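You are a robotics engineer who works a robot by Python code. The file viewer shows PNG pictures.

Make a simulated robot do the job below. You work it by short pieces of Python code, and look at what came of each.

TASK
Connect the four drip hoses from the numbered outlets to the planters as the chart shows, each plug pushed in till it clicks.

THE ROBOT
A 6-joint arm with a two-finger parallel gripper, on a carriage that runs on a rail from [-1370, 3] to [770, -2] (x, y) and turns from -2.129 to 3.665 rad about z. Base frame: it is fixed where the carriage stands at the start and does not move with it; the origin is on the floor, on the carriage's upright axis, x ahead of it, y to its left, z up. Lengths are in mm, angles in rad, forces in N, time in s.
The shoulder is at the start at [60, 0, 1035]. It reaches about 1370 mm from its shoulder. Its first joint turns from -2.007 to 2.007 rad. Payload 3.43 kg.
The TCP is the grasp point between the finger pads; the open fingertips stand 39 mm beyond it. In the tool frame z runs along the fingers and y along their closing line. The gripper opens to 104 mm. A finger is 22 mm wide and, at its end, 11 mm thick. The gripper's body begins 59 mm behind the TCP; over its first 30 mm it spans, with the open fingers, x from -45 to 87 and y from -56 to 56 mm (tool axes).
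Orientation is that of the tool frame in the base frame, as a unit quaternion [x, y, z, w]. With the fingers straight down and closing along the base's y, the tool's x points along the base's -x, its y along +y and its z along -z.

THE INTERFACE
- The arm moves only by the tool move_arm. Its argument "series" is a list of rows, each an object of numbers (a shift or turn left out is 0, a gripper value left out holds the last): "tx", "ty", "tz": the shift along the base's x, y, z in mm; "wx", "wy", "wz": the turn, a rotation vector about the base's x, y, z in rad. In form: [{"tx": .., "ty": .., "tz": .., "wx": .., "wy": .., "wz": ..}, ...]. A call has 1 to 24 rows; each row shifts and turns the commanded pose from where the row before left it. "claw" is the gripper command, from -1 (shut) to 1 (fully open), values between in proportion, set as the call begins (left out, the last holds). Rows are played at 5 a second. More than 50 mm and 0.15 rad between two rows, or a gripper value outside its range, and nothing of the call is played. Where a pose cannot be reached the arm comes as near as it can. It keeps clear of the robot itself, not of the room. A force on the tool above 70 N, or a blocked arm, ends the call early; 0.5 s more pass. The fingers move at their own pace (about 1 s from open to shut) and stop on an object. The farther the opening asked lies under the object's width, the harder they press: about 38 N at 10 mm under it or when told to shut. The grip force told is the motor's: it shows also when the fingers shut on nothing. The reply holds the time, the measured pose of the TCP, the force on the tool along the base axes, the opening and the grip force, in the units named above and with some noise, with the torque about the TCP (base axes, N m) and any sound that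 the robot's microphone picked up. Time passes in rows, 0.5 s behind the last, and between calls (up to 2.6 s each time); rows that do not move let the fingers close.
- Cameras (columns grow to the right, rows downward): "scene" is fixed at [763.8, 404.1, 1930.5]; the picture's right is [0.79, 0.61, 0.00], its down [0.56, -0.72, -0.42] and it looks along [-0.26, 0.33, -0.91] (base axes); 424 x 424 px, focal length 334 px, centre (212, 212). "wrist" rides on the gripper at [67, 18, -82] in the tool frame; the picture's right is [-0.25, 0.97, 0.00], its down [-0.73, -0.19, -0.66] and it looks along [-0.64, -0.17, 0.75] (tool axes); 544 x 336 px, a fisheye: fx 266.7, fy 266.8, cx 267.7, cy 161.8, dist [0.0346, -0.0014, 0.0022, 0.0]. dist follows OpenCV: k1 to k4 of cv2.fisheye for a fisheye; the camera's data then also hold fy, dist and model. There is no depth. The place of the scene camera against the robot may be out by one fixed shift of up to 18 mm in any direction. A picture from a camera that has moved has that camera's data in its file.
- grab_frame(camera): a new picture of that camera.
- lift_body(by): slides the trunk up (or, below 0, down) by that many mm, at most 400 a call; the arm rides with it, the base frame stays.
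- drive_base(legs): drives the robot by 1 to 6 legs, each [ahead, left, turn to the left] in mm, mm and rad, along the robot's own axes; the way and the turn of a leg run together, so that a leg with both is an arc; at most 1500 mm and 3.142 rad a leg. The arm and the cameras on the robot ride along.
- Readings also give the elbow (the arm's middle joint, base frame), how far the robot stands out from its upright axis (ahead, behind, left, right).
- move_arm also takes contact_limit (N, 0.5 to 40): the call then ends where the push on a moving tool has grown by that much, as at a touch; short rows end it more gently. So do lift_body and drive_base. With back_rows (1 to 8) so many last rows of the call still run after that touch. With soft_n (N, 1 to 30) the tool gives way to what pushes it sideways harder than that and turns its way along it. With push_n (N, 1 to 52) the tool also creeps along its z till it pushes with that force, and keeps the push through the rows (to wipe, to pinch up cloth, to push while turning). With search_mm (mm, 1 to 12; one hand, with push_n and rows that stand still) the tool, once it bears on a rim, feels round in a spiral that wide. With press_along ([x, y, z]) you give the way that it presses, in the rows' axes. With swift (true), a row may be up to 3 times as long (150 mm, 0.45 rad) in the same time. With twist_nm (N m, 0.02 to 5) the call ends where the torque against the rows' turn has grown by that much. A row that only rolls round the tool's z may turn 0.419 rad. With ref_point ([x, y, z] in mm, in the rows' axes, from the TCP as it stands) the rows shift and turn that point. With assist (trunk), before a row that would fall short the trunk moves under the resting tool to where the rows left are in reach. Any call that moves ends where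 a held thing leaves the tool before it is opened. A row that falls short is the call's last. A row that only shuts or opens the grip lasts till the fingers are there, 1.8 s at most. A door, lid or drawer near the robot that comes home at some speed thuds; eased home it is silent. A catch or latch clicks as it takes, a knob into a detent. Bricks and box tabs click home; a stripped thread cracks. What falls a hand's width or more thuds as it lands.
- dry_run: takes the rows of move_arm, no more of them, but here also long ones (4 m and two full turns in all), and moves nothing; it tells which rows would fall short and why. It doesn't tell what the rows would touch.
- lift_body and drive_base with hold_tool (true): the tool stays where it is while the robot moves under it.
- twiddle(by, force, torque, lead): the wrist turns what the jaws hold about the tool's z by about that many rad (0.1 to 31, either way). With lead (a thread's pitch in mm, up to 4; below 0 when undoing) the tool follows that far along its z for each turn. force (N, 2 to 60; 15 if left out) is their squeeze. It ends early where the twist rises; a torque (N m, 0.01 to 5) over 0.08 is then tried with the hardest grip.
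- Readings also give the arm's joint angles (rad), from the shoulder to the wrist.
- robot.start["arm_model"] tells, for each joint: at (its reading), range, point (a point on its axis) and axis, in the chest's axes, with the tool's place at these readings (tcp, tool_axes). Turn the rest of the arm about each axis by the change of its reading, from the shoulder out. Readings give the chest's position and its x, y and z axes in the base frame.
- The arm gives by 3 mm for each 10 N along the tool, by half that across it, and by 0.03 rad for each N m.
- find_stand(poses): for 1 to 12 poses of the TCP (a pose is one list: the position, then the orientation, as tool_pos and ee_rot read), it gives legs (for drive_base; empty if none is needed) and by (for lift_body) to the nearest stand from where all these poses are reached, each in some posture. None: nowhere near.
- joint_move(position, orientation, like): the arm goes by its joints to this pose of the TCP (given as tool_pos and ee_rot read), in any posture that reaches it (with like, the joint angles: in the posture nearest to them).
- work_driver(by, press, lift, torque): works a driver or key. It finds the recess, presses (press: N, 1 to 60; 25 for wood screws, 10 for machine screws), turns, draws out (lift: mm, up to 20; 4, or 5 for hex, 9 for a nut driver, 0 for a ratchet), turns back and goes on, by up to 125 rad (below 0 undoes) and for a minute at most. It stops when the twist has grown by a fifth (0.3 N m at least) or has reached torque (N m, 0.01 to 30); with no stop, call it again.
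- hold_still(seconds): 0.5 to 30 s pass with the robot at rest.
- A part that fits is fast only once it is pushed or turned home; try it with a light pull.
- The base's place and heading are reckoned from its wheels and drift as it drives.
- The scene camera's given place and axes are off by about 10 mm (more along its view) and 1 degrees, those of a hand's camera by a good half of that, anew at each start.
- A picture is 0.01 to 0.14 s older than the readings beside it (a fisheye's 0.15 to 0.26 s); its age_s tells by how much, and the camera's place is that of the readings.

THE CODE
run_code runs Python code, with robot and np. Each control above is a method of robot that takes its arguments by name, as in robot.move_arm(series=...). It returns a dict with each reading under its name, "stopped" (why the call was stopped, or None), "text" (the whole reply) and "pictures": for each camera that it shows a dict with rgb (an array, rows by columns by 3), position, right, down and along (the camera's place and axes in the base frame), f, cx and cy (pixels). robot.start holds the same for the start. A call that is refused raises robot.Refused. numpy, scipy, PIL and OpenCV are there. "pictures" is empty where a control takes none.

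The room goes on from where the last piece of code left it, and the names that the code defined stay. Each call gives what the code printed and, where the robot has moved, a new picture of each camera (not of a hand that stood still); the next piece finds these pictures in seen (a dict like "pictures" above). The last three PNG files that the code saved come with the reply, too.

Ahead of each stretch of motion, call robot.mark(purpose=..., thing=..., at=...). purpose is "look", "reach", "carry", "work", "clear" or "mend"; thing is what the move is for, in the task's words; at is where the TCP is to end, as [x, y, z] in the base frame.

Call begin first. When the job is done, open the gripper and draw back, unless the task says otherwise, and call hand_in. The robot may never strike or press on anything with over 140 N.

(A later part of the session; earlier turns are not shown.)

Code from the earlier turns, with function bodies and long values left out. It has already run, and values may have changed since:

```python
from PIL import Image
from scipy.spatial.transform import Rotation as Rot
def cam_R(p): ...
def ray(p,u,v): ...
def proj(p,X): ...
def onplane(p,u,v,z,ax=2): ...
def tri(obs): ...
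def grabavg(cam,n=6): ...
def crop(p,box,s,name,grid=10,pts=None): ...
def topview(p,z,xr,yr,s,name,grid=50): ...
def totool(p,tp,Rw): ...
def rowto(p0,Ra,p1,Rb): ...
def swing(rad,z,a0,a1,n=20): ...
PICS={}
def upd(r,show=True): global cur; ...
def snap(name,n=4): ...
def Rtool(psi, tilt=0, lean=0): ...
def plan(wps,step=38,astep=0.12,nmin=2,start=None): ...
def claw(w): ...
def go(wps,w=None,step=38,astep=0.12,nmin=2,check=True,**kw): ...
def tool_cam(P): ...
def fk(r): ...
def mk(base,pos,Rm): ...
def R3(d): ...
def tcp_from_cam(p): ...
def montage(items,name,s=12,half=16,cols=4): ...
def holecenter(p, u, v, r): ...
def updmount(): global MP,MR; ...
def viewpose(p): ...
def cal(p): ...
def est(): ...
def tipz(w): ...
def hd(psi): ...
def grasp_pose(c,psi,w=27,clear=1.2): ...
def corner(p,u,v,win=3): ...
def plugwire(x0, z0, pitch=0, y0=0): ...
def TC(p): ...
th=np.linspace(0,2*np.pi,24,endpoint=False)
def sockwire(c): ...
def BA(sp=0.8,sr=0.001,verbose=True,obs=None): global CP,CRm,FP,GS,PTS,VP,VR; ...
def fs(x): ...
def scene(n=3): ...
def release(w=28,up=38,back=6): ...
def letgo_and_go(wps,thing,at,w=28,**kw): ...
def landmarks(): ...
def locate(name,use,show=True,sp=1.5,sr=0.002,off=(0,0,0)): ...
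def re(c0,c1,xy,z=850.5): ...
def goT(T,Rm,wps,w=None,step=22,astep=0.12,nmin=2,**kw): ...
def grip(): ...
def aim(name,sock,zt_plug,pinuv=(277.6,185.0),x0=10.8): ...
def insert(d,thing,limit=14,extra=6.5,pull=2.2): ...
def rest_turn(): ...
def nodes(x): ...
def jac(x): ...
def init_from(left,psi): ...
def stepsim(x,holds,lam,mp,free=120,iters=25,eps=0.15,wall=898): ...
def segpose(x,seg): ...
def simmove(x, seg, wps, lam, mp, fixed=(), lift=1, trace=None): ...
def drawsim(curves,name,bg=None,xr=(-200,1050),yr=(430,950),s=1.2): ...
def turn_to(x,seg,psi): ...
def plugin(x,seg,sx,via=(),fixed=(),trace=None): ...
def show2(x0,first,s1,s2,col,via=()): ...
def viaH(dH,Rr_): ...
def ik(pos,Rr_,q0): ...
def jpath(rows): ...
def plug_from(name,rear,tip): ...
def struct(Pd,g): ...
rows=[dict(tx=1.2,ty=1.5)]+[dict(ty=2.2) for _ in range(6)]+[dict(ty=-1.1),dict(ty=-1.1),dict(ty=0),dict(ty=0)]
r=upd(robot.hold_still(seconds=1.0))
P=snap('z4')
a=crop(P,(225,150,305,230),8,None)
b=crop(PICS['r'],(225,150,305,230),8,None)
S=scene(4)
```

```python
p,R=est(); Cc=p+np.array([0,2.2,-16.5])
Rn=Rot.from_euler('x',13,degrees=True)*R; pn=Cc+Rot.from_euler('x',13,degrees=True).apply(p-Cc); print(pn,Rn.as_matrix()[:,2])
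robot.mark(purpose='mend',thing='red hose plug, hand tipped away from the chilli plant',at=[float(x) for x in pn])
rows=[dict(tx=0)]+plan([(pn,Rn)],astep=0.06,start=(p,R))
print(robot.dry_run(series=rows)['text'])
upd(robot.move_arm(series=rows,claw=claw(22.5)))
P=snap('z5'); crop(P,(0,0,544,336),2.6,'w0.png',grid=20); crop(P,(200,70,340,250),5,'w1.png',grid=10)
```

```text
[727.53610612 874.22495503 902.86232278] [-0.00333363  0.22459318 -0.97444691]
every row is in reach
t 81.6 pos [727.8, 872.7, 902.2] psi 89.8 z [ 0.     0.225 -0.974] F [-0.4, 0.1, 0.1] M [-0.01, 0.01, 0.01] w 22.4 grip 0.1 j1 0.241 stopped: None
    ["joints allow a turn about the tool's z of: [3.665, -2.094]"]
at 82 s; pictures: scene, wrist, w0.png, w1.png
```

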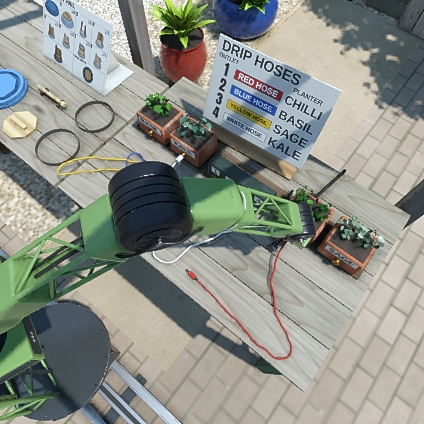

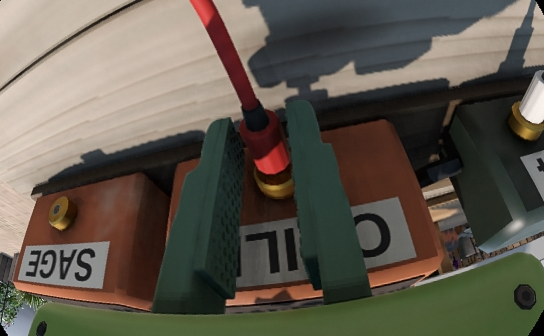

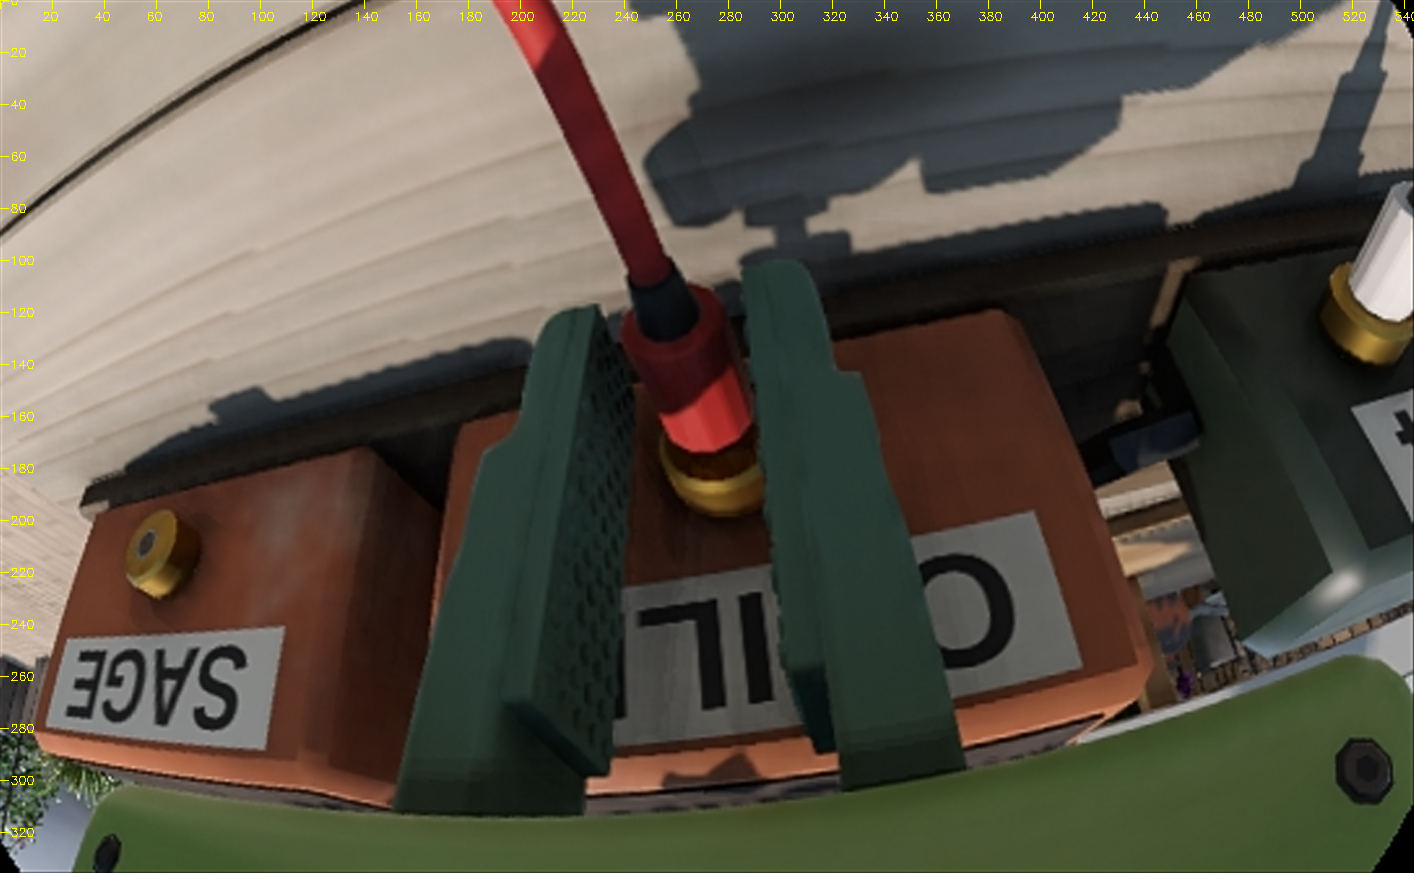

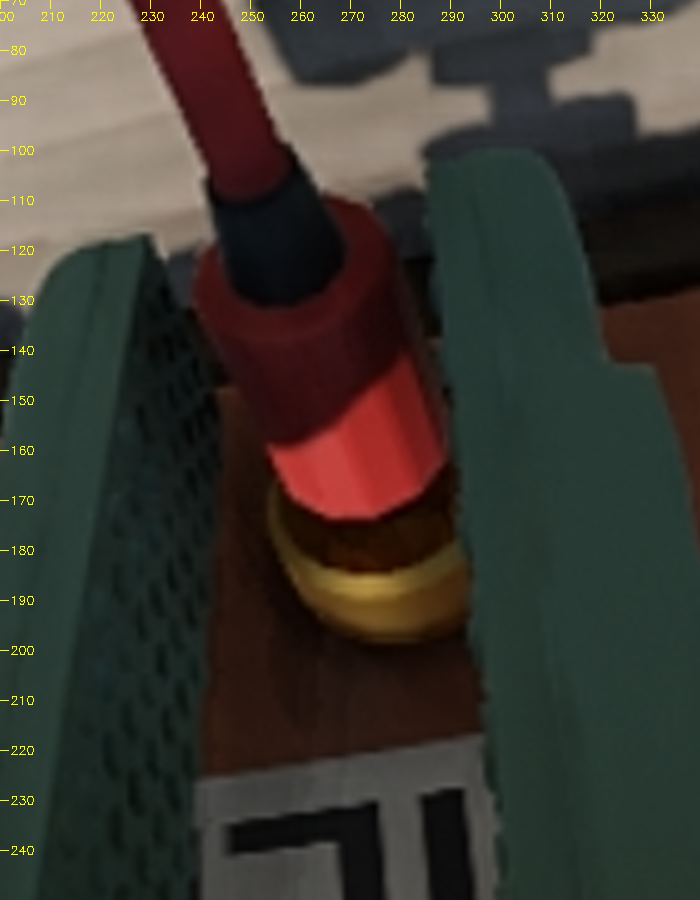

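```python
T=locate('z5',['Cbm',('Ctm',(416,256.5)),'Sbm','Stm','sage','4bp'],sp=3,sr=0.004)
P=PICS['z5']; S_=landmarks()['chilli']
def worldwire(S,gap,pitch=0,yaw=0):
    a=np.array([np.sin(yaw),np.cos(pitch),np.sin(pitch)]); e1=np.cross(a,[0,0,1.]); e2=np.cross(e1,a); o=S+np.array([0,5,0])-a*(5+gap)
    ring=lambda s,r:o-a*s+r*(np.outer(np.cos(th),e1)+np.outer(np.sin(th),e2))
    return np.vstack([ring(0,8.15),ring(25.7,8.15),ring(34.7,3.6),sockwire(S)[24:]])
ims=[crop(P,(230,90,305,205),6,None,pts=proj(P['cal'],worldwire(S_,g_,np.radians(pt)))) for g_,pt in ((5,0),(4,3),(3,6))]
Image.fromarray(np.hstack(ims)).save('w1.png')
```

```text
TCP [727.7 872.7 902.3] vs readings [-0.4 -0.3 -0.2] sd [0.21 0.2  0.2 ] rot deg [ 0.11 -0.04 -0.13] res {'Cbm': (0.1, 0.4), 'Ctm': (-0.1, -2.5), 'Sbm': (-0.0, 0.4), 'Stm': (-0.1, -0.6), 'sage': (-0.1, 0.4), '4bp': (0.3, 0.4)}
at 82 s; pictures: m.png, w1.png
```

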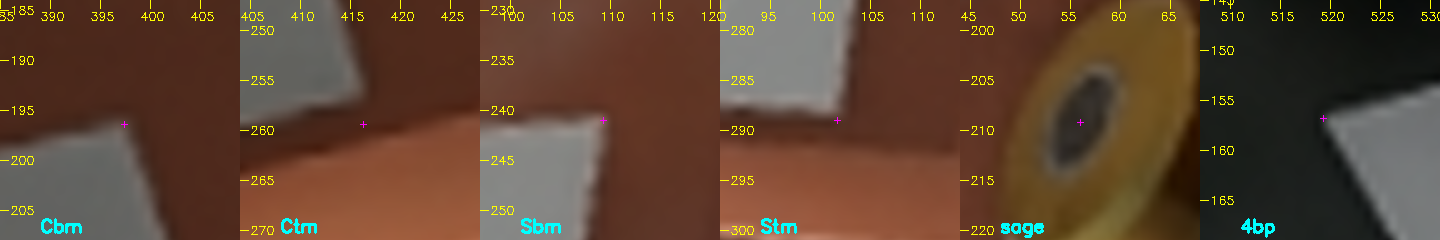

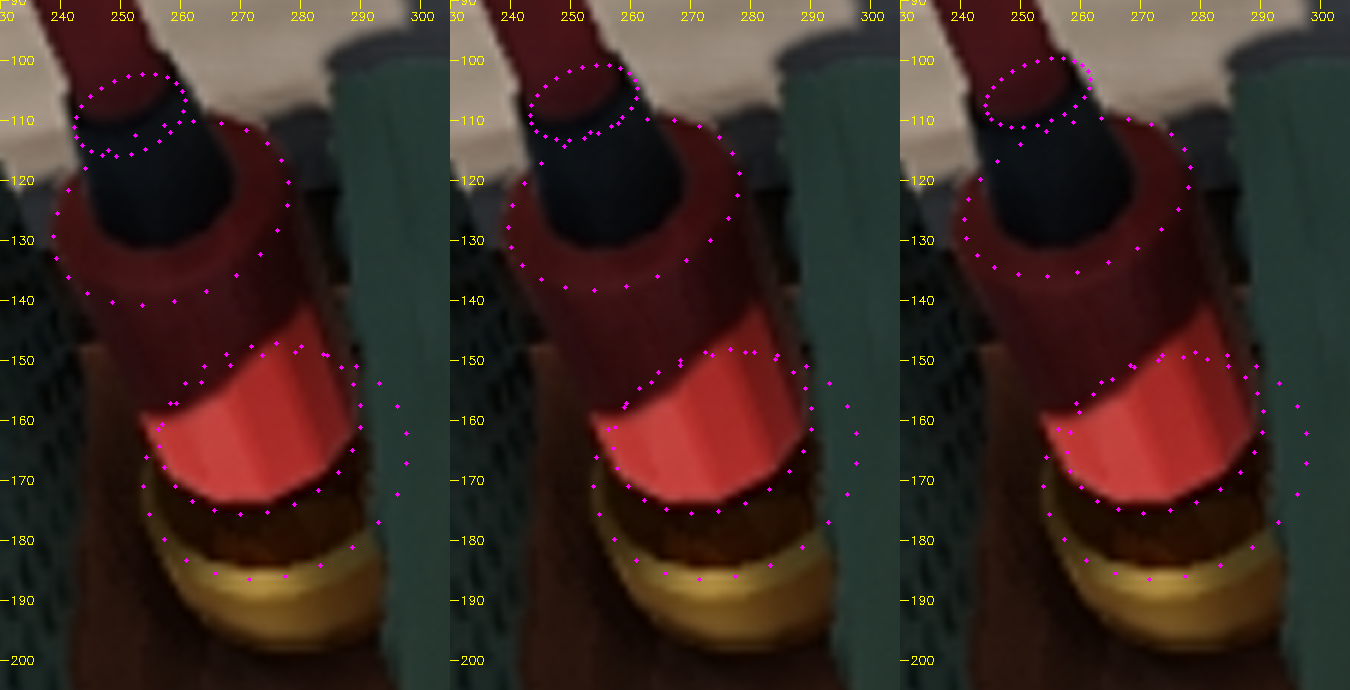

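```python
grip()
robot.mark(purpose='work',thing='red hose plug into chilli planter',at=[727.7,877.5,902.3])
rows=[dict(ty=1.6) for _ in range(8)]+[dict(ty=-1.1),dict(ty=-1.1),dict(ty=0),dict(ty=0)]
r=upd(robot.move_arm(series=rows,contact_limit=16,back_rows=4))
P=snap('z6'); crop(P,(200,70,340,250),5,'w1.png',grid=10)
```

```text
t 82.4 pos [728.6, 873.2, 901.9] psi 89.9 z [ 0.     0.225 -0.974] F [-2.4, -0.6, -0.4] M [0.0, 0.0, 0.11] w 17.1 grip 38.2 j1 0.241 stopped: None
    ['mean force: [-1.96, -0.22, -0.02]', "joints allow a turn about the tool's z of: [3.665, -2.094]"]
t 85.4 pos [727.3, 879.4, 901.3] psi 89.6 z [-0.003  0.226 -0.974] F [0.4, 4.5, 0.0] M [0.0, 0.0, 0.02] w 16.8 grip 37.8 j1 0.237 stopped: None
    ['mean force: [-0.7, 3.12, 0.07]', "joints allow a turn about the tool's z of: [3.665, -2.269]", 'a touch in row 8; it went on from row 9', 'heard: snap']
at 85 s; pictures: scene, wrist, w1.png
```

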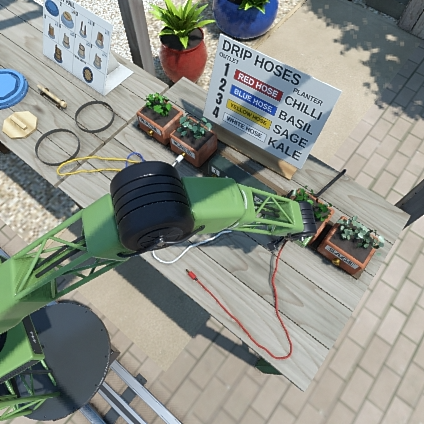

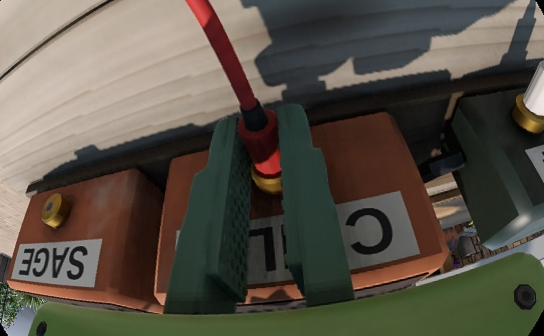

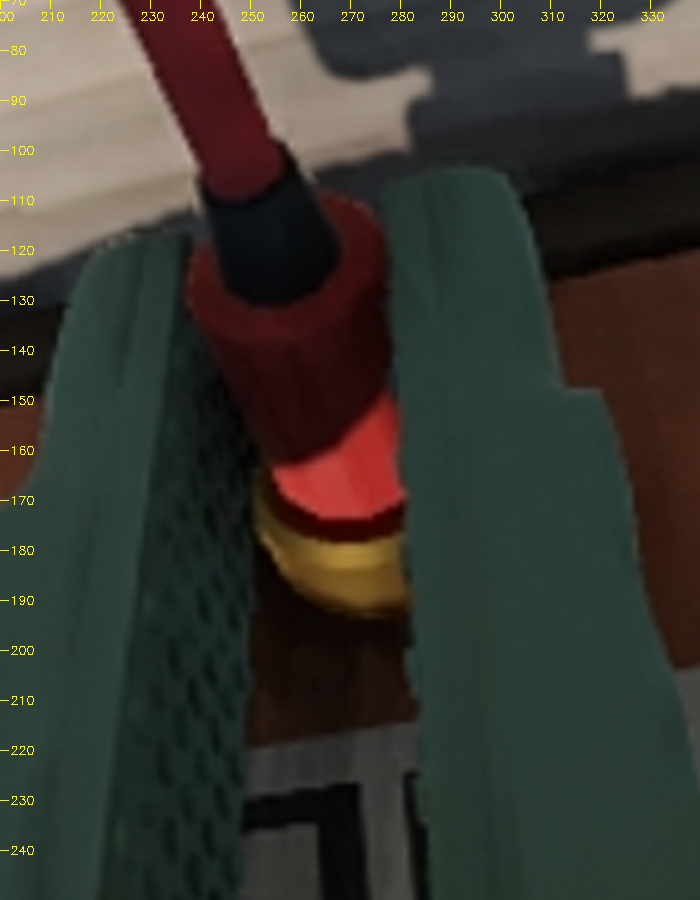

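```python
def letgo_and_go(wps,thing,at,w=27,**kw):
    p,R=est(); up=p-R.as_matrix()[:,2]*32+[0,-2,0]
    robot.mark(purpose='reach',thing=thing,at=[float(x) for x in at])
    rows=[dict(tx=0)]+plan([(up,R)]+wps,start=(p,R),**kw)
    assert len(rows)<=24,len(rows)
    t=robot.dry_run(series=rows)['text']
    if 'every row' not in t: raise RuntimeError(t)
    return upd(robot.move_arm(series=rows,claw=claw(w)))
g=np.array([551,584,866.8])
letgo_and_go([((660,740,952),Rtool(125,6)),(g+[0,0,45],Rtool(175))],'second red hose plug',g,w=27,step=34,astep=0.125)
P=snap('A'); crop(P,(0,0,544,336),2.6,'w0.png',grid=20)
topview(cal(P),850.4,(490,610),(545,625),10,'ta.png',grid=10)
topview(scene(),850,(-150,1000),(480,950),1.3,'top.png')
```

```text
t 89.9 pos [551.5, 582.2, 913.8] psi 175.2 z [ 0.004  0.004 -1.   ] F [-0.1, 0.1, -0.1] M [0.01, 0.02, -0.04] w 27.2 grip 0.1 j1 0.223 stopped: None
    ["joints allow a turn about the tool's z of: [5.061, -0.873]"]
at 90 s; pictures: scene, wrist, w0.png, ta.png, top.png
```

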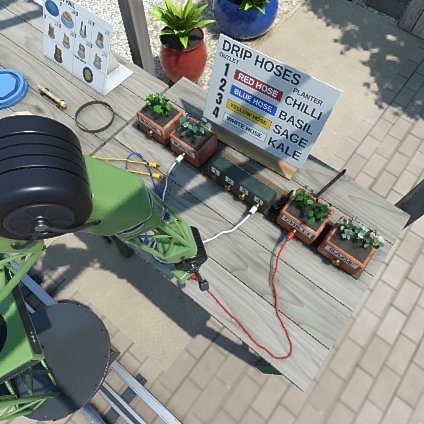

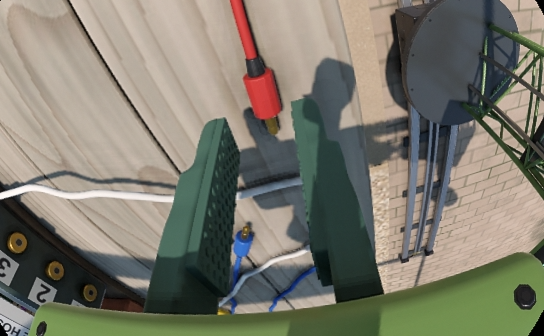

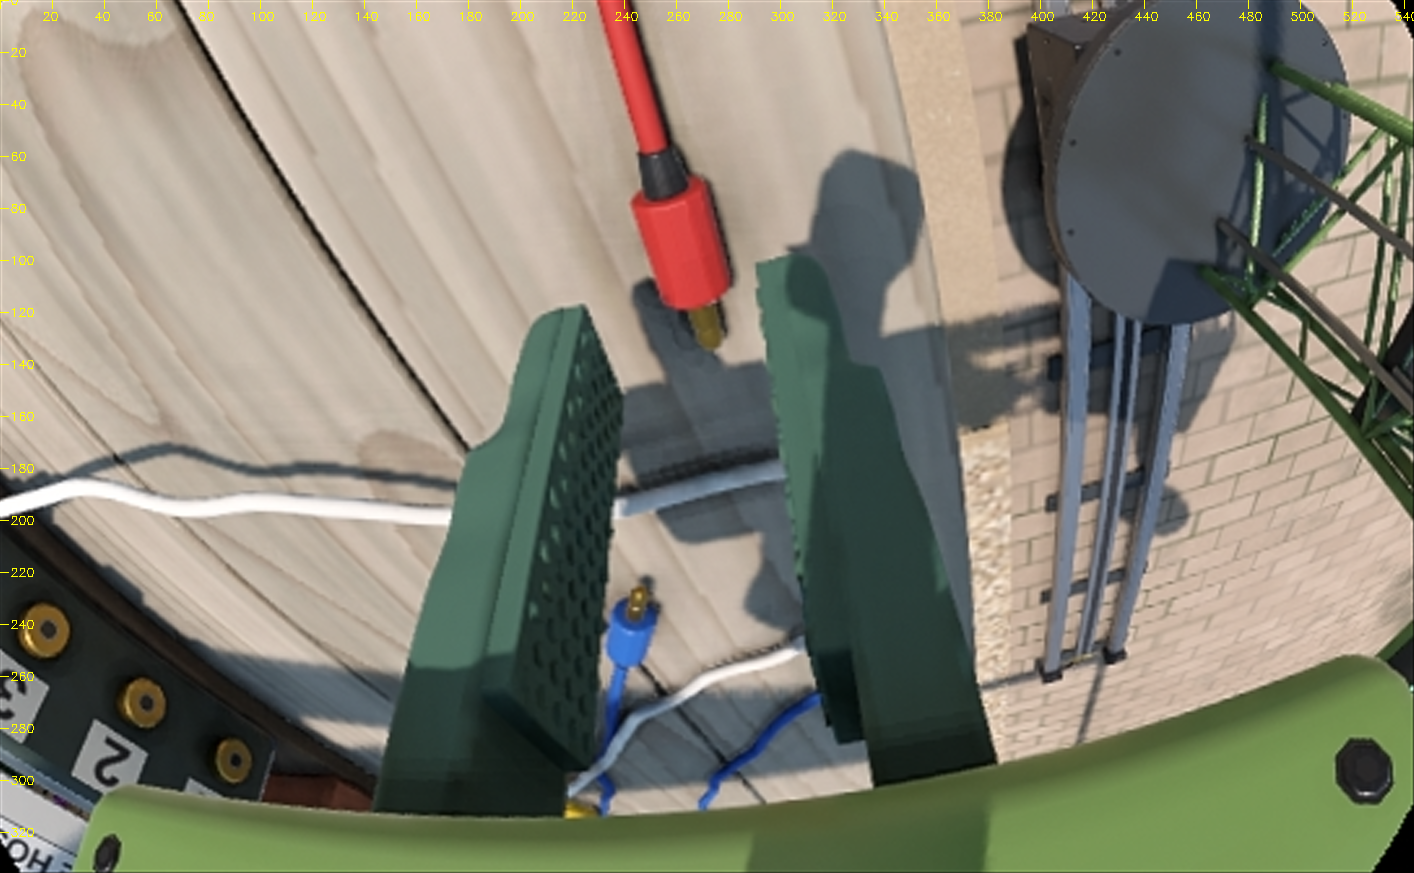

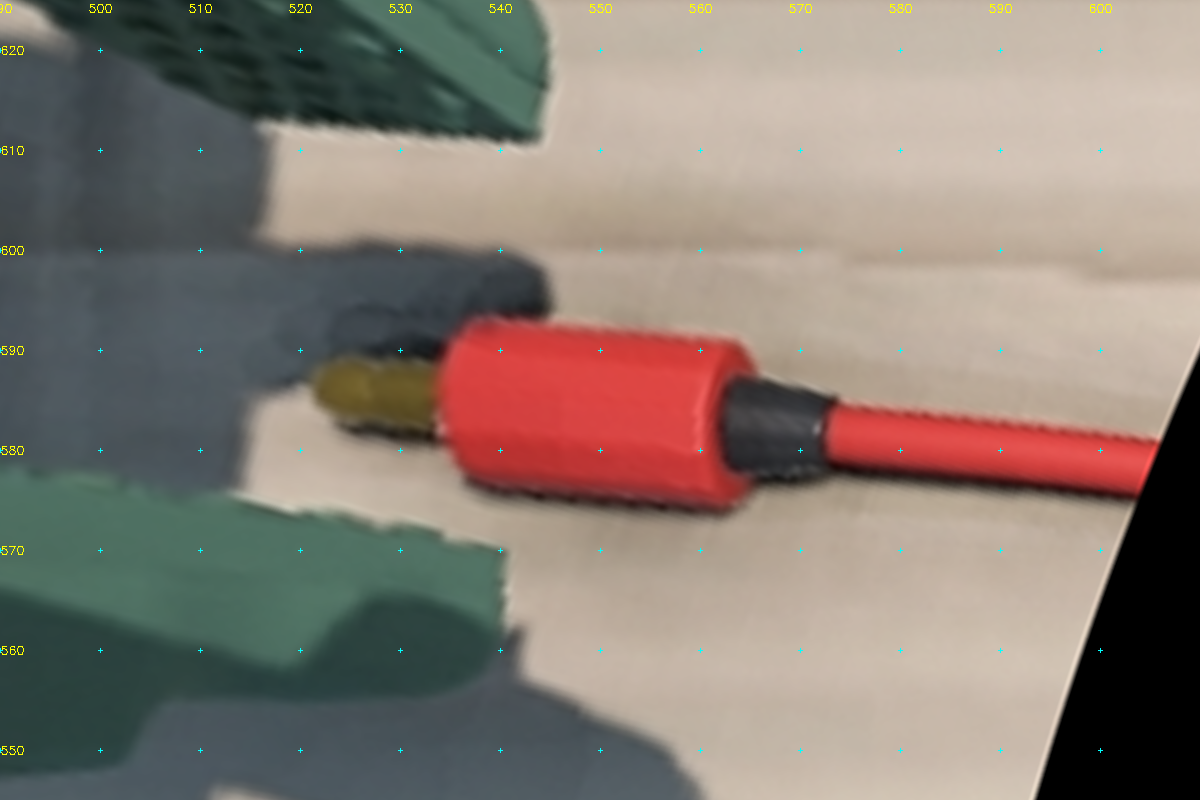

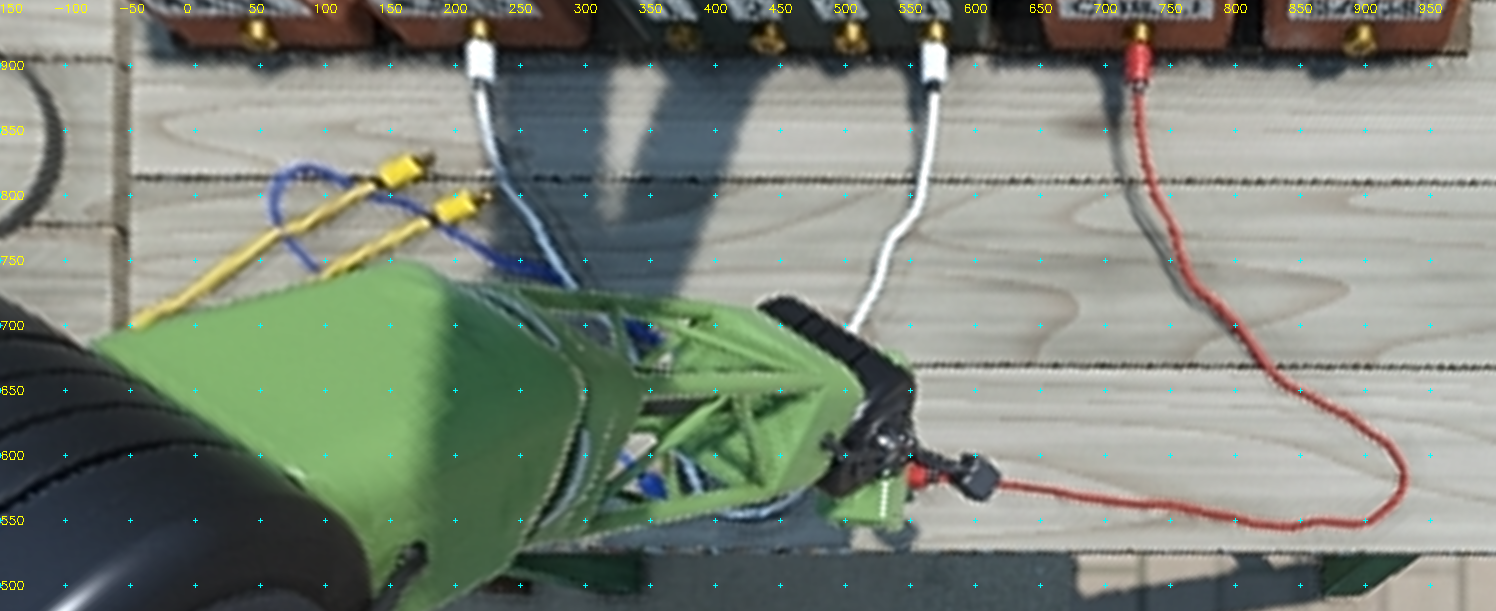

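```python
T=locate('A',['o3','o2','o1','3bm','3tm','2bp','2bm','2tp'],show=False)
ctr,psi=plug_from('A',(563,582.4),(521.2,586.3))
g=np.r_[(ctr-2*hd(psi))[:2],866.8]; P=PICS['A']
goT(P['T'],P['R'],[(g+[0,0,20],Rtool(psi)),(g,Rtool(psi))],step=16)
grip()
P=snap('B'); crop(P,(200,60,340,220),5,'w1.png',grid=10)
```

```text
TCP [553.5 584.  914.1] vs readings [ 1.3  1.9 -0.1] sd [0.76 1.26 0.67] rot deg [-0.   -0.01 -0.06] res {'o3': (-0.1, 0.1), 'o2': (-0.1, 0.1), 'o1': (-0.1, 0.1), '3bm': (-0.1, 0.3), '3tm': (0.2, 0.1), '2bp': (-0.1, -0.1), '2bm': (-0.1, -0.0), '2tp': (0.1, -0.7)}
centre [551.6 585.5 850.4] psi 174.6 len 41.9
t 91.4 pos [552.0, 583.4, 865.2] psi 174.7 z [ 0.002  0.002 -1.   ] F [-0.8, -0.4, 2.8] M [-0.14, 0.1, -0.01] w 27.2 grip 0.1 j1 0.222 stopped: None
    ["joints allow a turn about the tool's z of: [5.061, -0.873]"]
t 92.2 pos [552.1, 583.5, 865.1] psi 174.7 z [ 0.002  0.002 -1.   ] F [0.0, -0.4, 0.7] M [-0.02, 0.0, -0.01] w 16.8 grip 37.8 j1 0.222 stopped: None
    ['mean force: [-0.02, 0.08, -0.17]', "joints allow a turn about the tool's z of: [5.061, -0.873]"]
at 92 s; pictures: scene, wrist, w1.png
```

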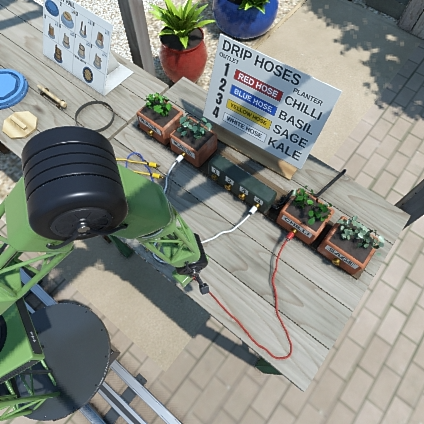

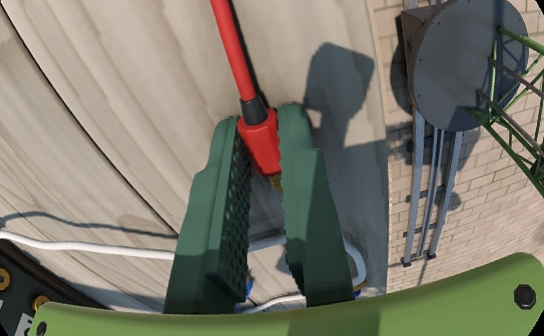

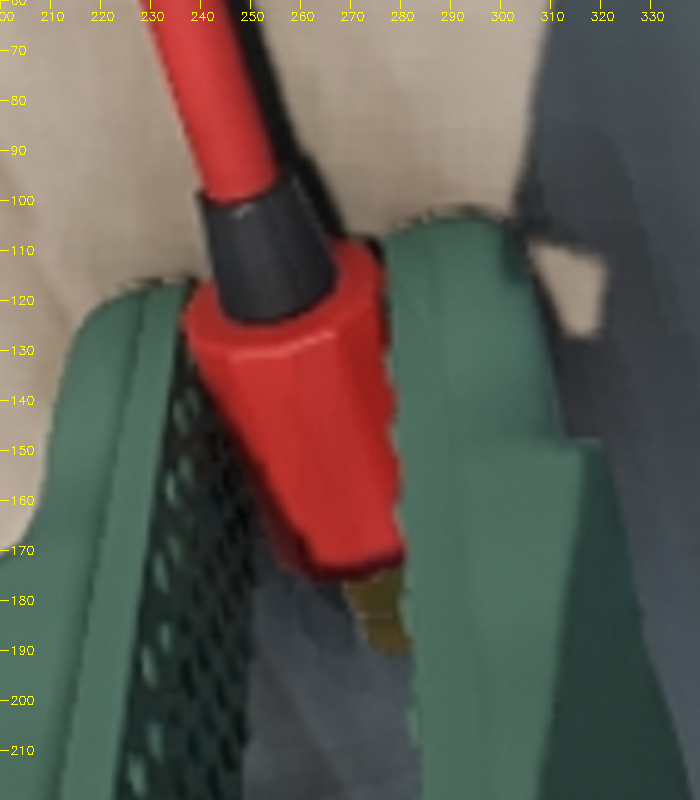

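```python
zt_plug=15.2
L=landmarks(); tgt=L['o1']+[0,-43,zt_plug]
robot.mark(purpose='carry',thing='red hose plug to outlet 1',at=[float(x) for x in L['o1']+[0,-15,zt_plug]])
go([((535,605,902),Rtool(166)),((465,725,926),Rtool(125)),((402,818,914),Rtool(96)),(tgt,Rtool(90))],step=30)
P=snap('C'); crop(P,(0,0,544,336),2.6,'w0.png',grid=20)
topview(scene(),850,(-150,1000),(480,950),1.3,'top.png')
```

```text
t 95.9 pos [390.8, 854.6, 901.7] psi 89.9 z [ 0.001  0.004 -1.   ] F [0.9, -1.0, -0.9] M [0.0, -0.01, 0.03] w 17.0 grip 38.3 j1 -0.131 stopped: None
    ["joints allow a turn about the tool's z of: [3.142, -2.793]"]
at 96 s; pictures: scene, wrist, w0.png, top.png
```

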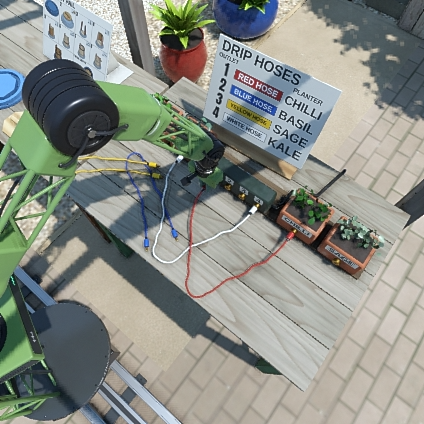

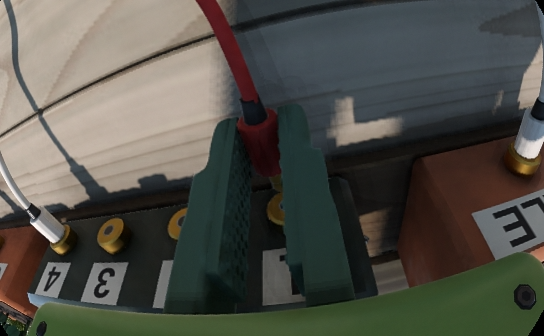

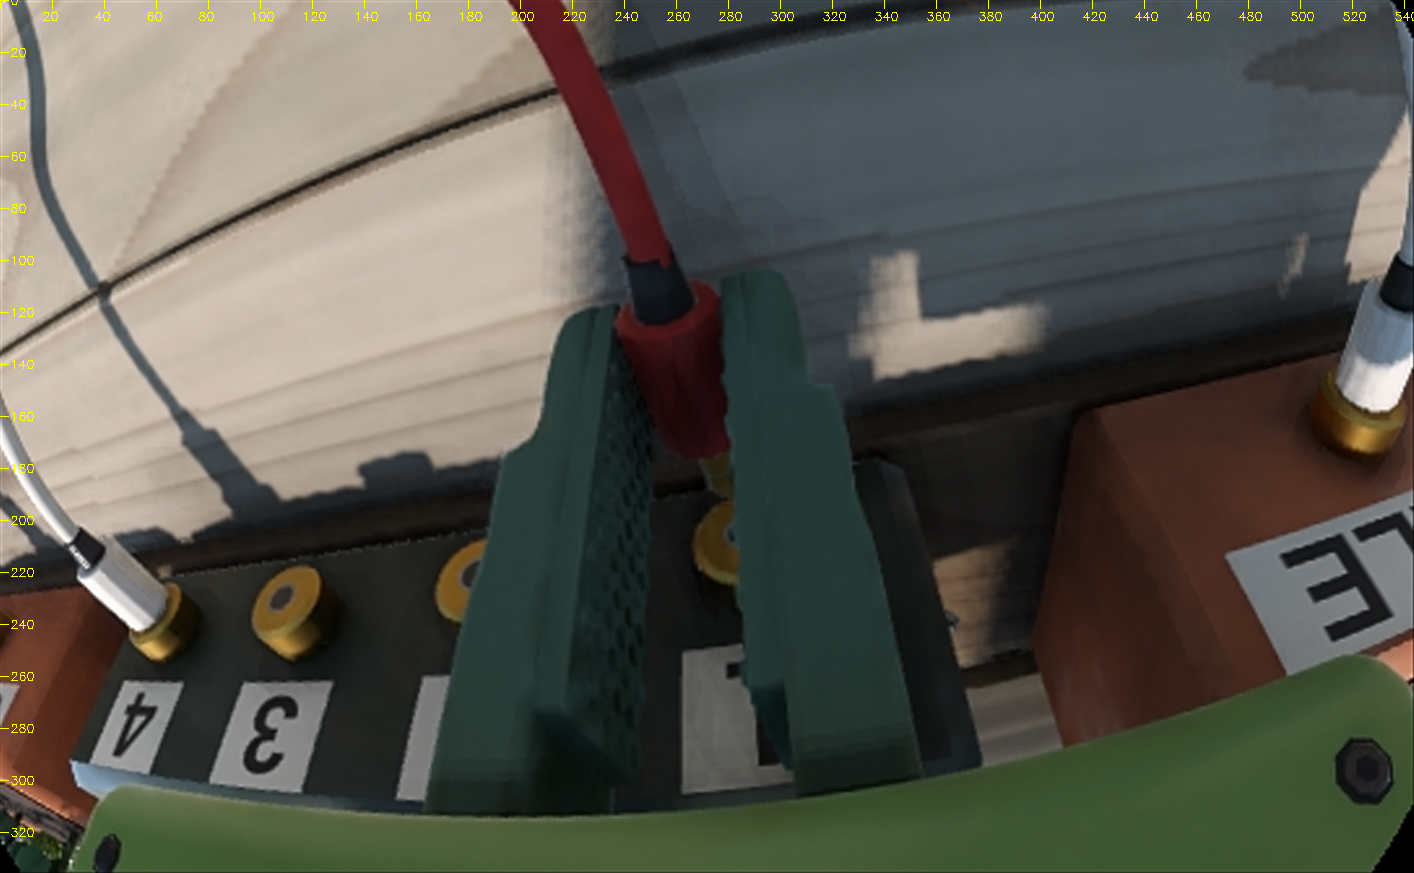

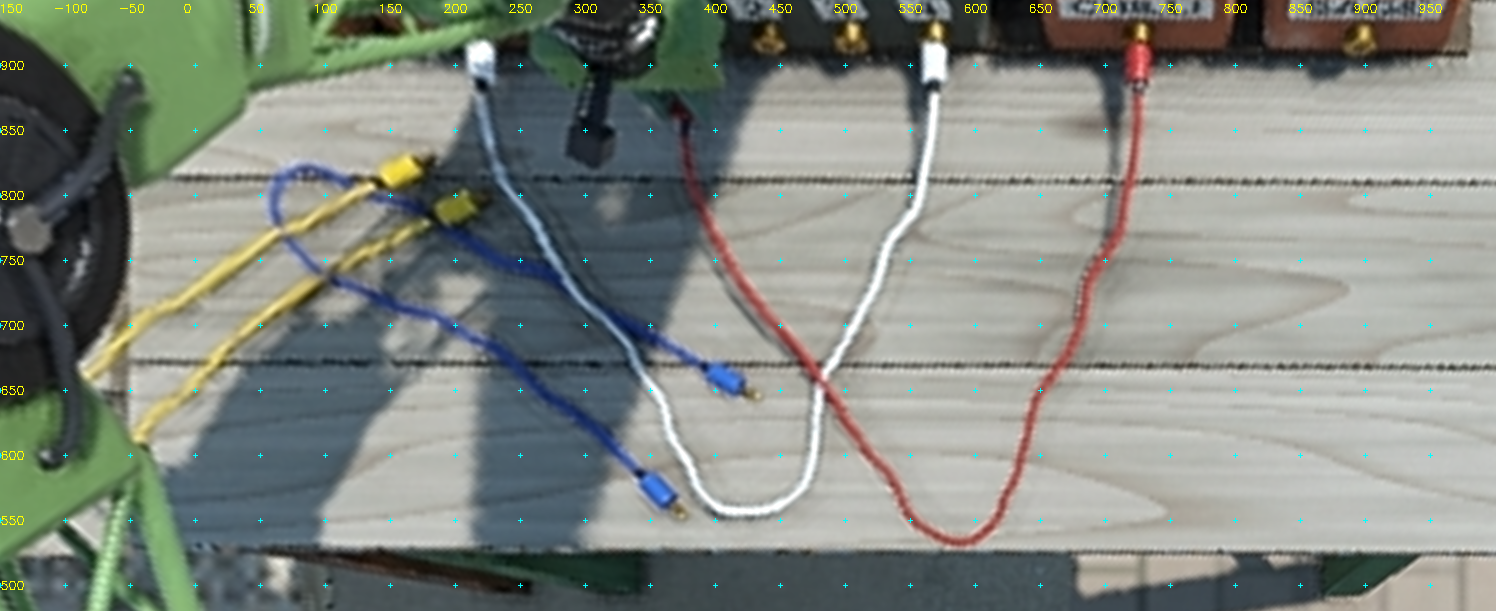

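```python
T=locate('C',['o3','1bp','1tp','2bp','2tp','3bm','3bp','3tm','3tp','4bm','4bp','Kbp'])
d=aim('C','o1',zt_plug,pinuv=(277.6,185.6))
```

```text
TCP [390.7 855.3 901.6] vs readings [ 0.4  0.5 -0.5] sd [0.15 0.18 0.17] rot deg [ 0.01  0.09 -0.02] res {'o3': (-0.1, -0.0), '1bp': (-0.2, 0.3), '1tp': (0.3, 0.3), '2bp': (0.1, 0.2), '2tp': (-0.3, -2.6), '3bm': (-0.2, 0.0), '3bp': (0.1, 0.1), '3tm': (0.0, 0.6), '3tp': (0.0, -1.0), '4bm': (0.2, 0.0), '4bp': (-0.1, 0.1), 'Kbp': (0.0, -0.0)}
pin end tool [-27.9  -0.5  15.2] world [391.3 883.3 886.5] to hole [-1.7 15.7 -0.4] axis [0.0011 1.     0.0052]
at 96 s; pictures: m.png, w1.png
```

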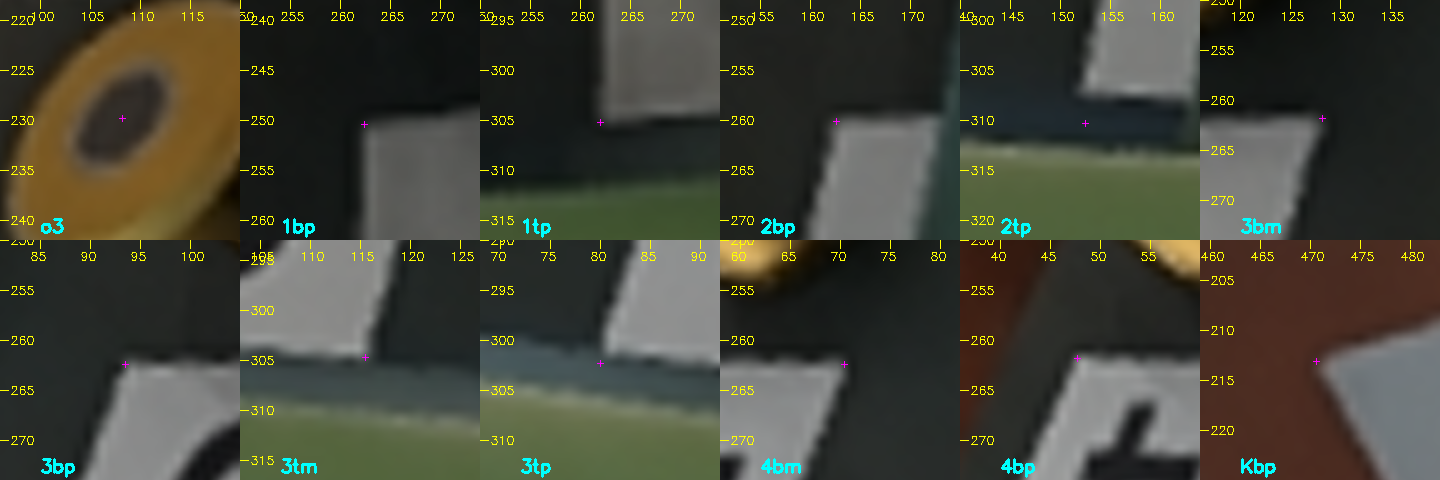

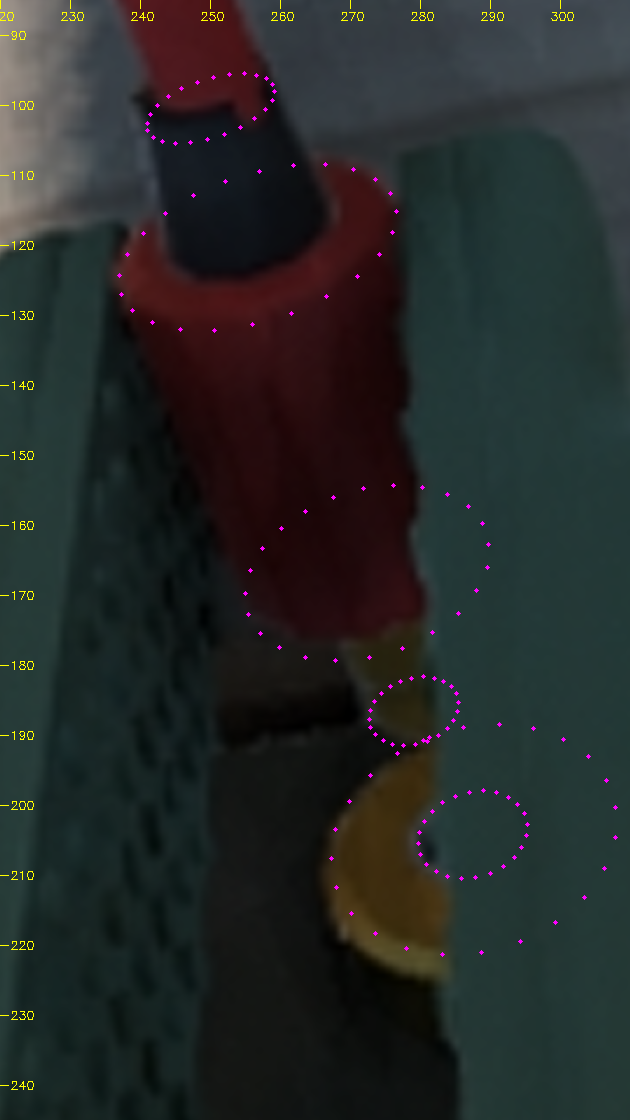

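```python
r=insert([-1.3,15.7,-0.2],'red hose plug into outlet 1',limit=15)
P=snap('D'); crop(P,(200,90,340,250),5,'w1.png',grid=10)
BG=scene(); topview(BG,850,(-150,1000),(480,950),1.3,'top.png')
```

```text
expect y 884.5410886887032
t 99.5 pos [388.7, 884.3, 901.9] psi 89.8 z [ 0.004  0.01  -1.   ] F [3.2, 6.7, 0.3] M [0.1, -0.03, -0.03] w 16.8 grip 37.9 j1 -0.14 stopped: None
    ['mean force: [3.32, 6.52, 0.39]', "joints allow a turn about the tool's z of: [3.142, -2.793]", 'a touch in row 11; it went on from row 12', 'heard: snap']
at 100 s; pictures: scene, wrist, w1.png, top.png
```

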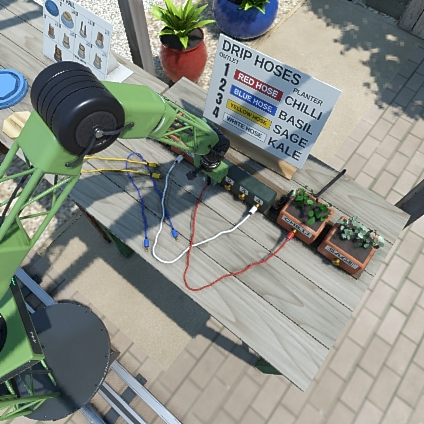

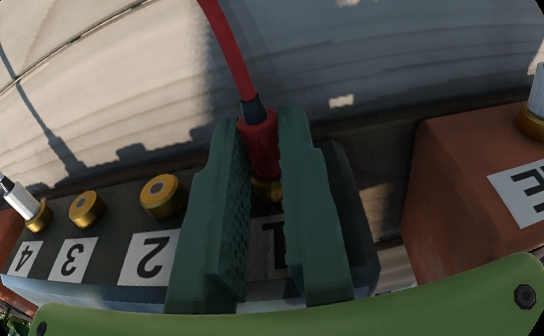

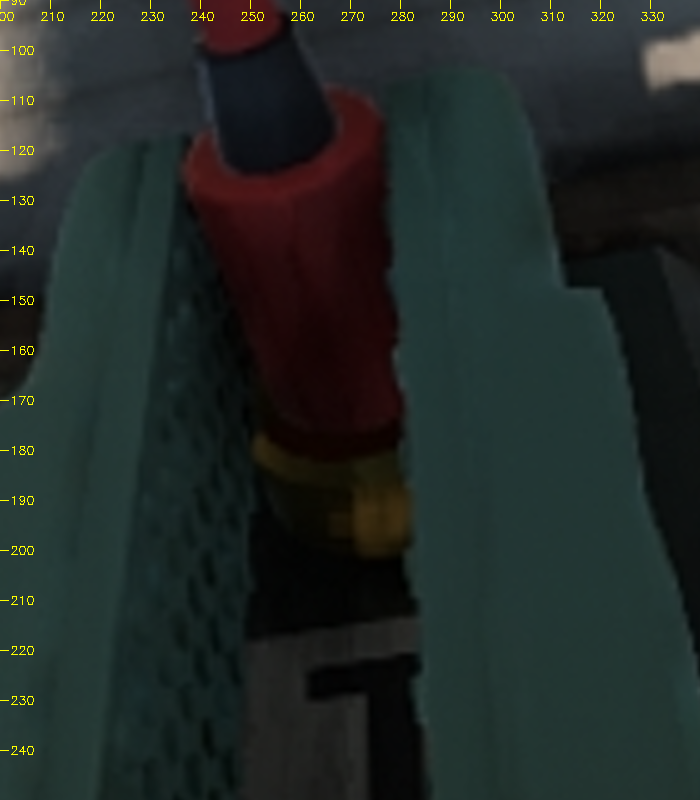

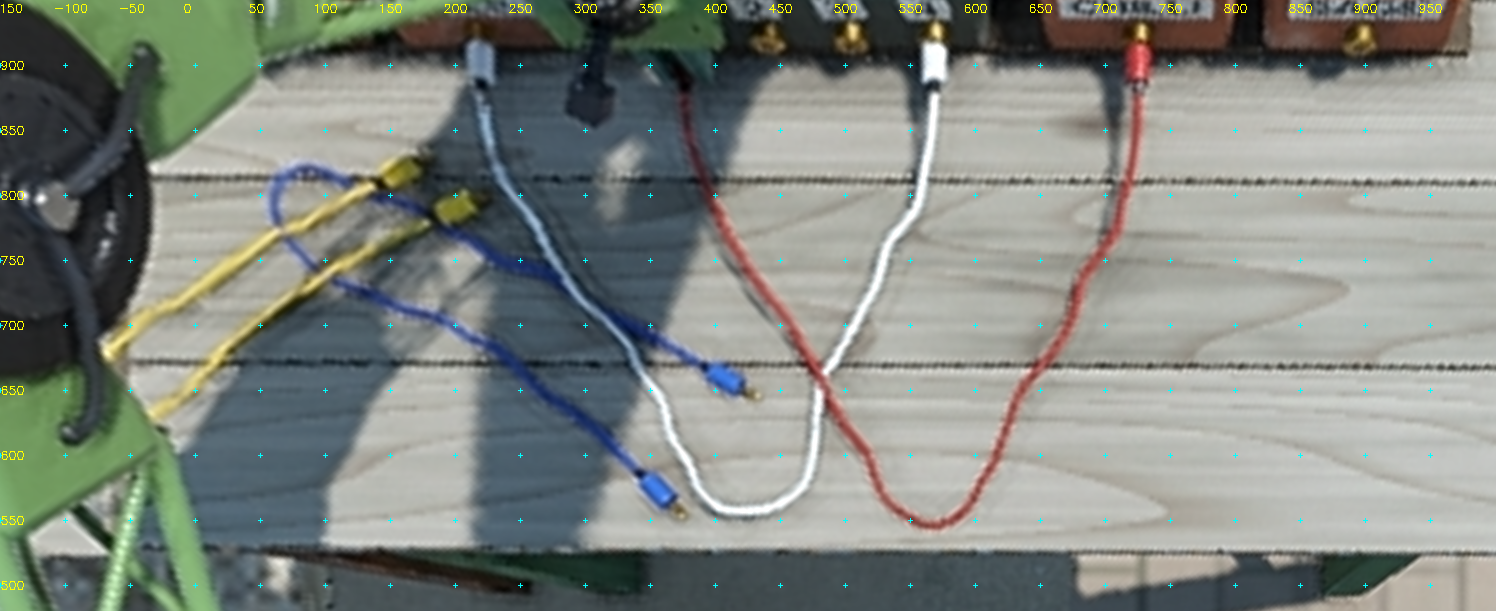

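```python
def drive_x(dx):
    h=cur['robot x, y, heading'][2]; dy=-0.0023*dx
    r=upd(robot.drive_base(legs=[[float(dx*np.cos(h)+dy*np.sin(h)),float(-dx*np.sin(h)+dy*np.cos(h)),0.0]])); print(r['robot x, y, heading']); return r
def tilted(c,psi,tilt,zp,back=2.0):
    # TCP that puts the plug's centre c at tool (-back,0,zp)
    Rr_=Rtool(psi,tilt); return np.array(c,float)-Rr_.apply([-back,0,zp]),Rr_
p,_=est()
robot.mark(purpose='clear',thing='red hose plug',at=[float(p[0]),float(p[1]-30),float(p[2]+50)])
upd(robot.move_arm(series=[dict(tx=0),dict(tz=9,ty=0.5),dict(tz=17,ty=-3),dict(tz=15,ty=-14),dict(tz=9,ty=-14)],claw=claw(26)))
g,Rg=tilted((203,792,850.4),22,12,17)
robot.mark(purpose='reach',thing='yellow hose plug',at=[float(x) for x in g])
drive_x(-100)
go([(g+[-8,-3,52],Rg)],step=30)
P=snap('E'); crop(P,(0,0,544,336),2.6,'w0.png',grid=20)
topview(cal(P),850.4,(130,280),(730,860),9,'ta.png',grid=10)
```

```text
t 101.6 pos [388.6, 849.6, 950.4] psi 89.7 z [-0.003  0.003 -1.   ] F [0.8, 0.5, -0.2] M [0.02, -0.01, 0.02] w 26.2 grip 0.2 j1 -0.129 stopped: None
    ["joints allow a turn about the tool's z of: [3.142, -2.793]"]
t 103.0 pos [287.3, 850.9, 952.7] psi 89.7 z [-0.001  0.001 -1.   ] F [0.5, -0.8, 0.3] M [0.03, 0.01, 0.01] w 26.2 grip 0.1 j1 -0.129 stopped: None
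[86.9, -4.5, 1.218]
t 105.7 pos [190.1, 786.5, 918.2] psi 22.1 z [ 0.19   0.078 -0.979] F [0.7, 0.4, 0.9] M [0.04, -0.01, -0.01] w 26.2 grip 0.0 j1 -0.295 stopped: None
    ["joints allow a turn about the tool's z of: [1.396, -4.538]"]
at 106 s; pictures: scene, wrist, w0.png, ta.png
```

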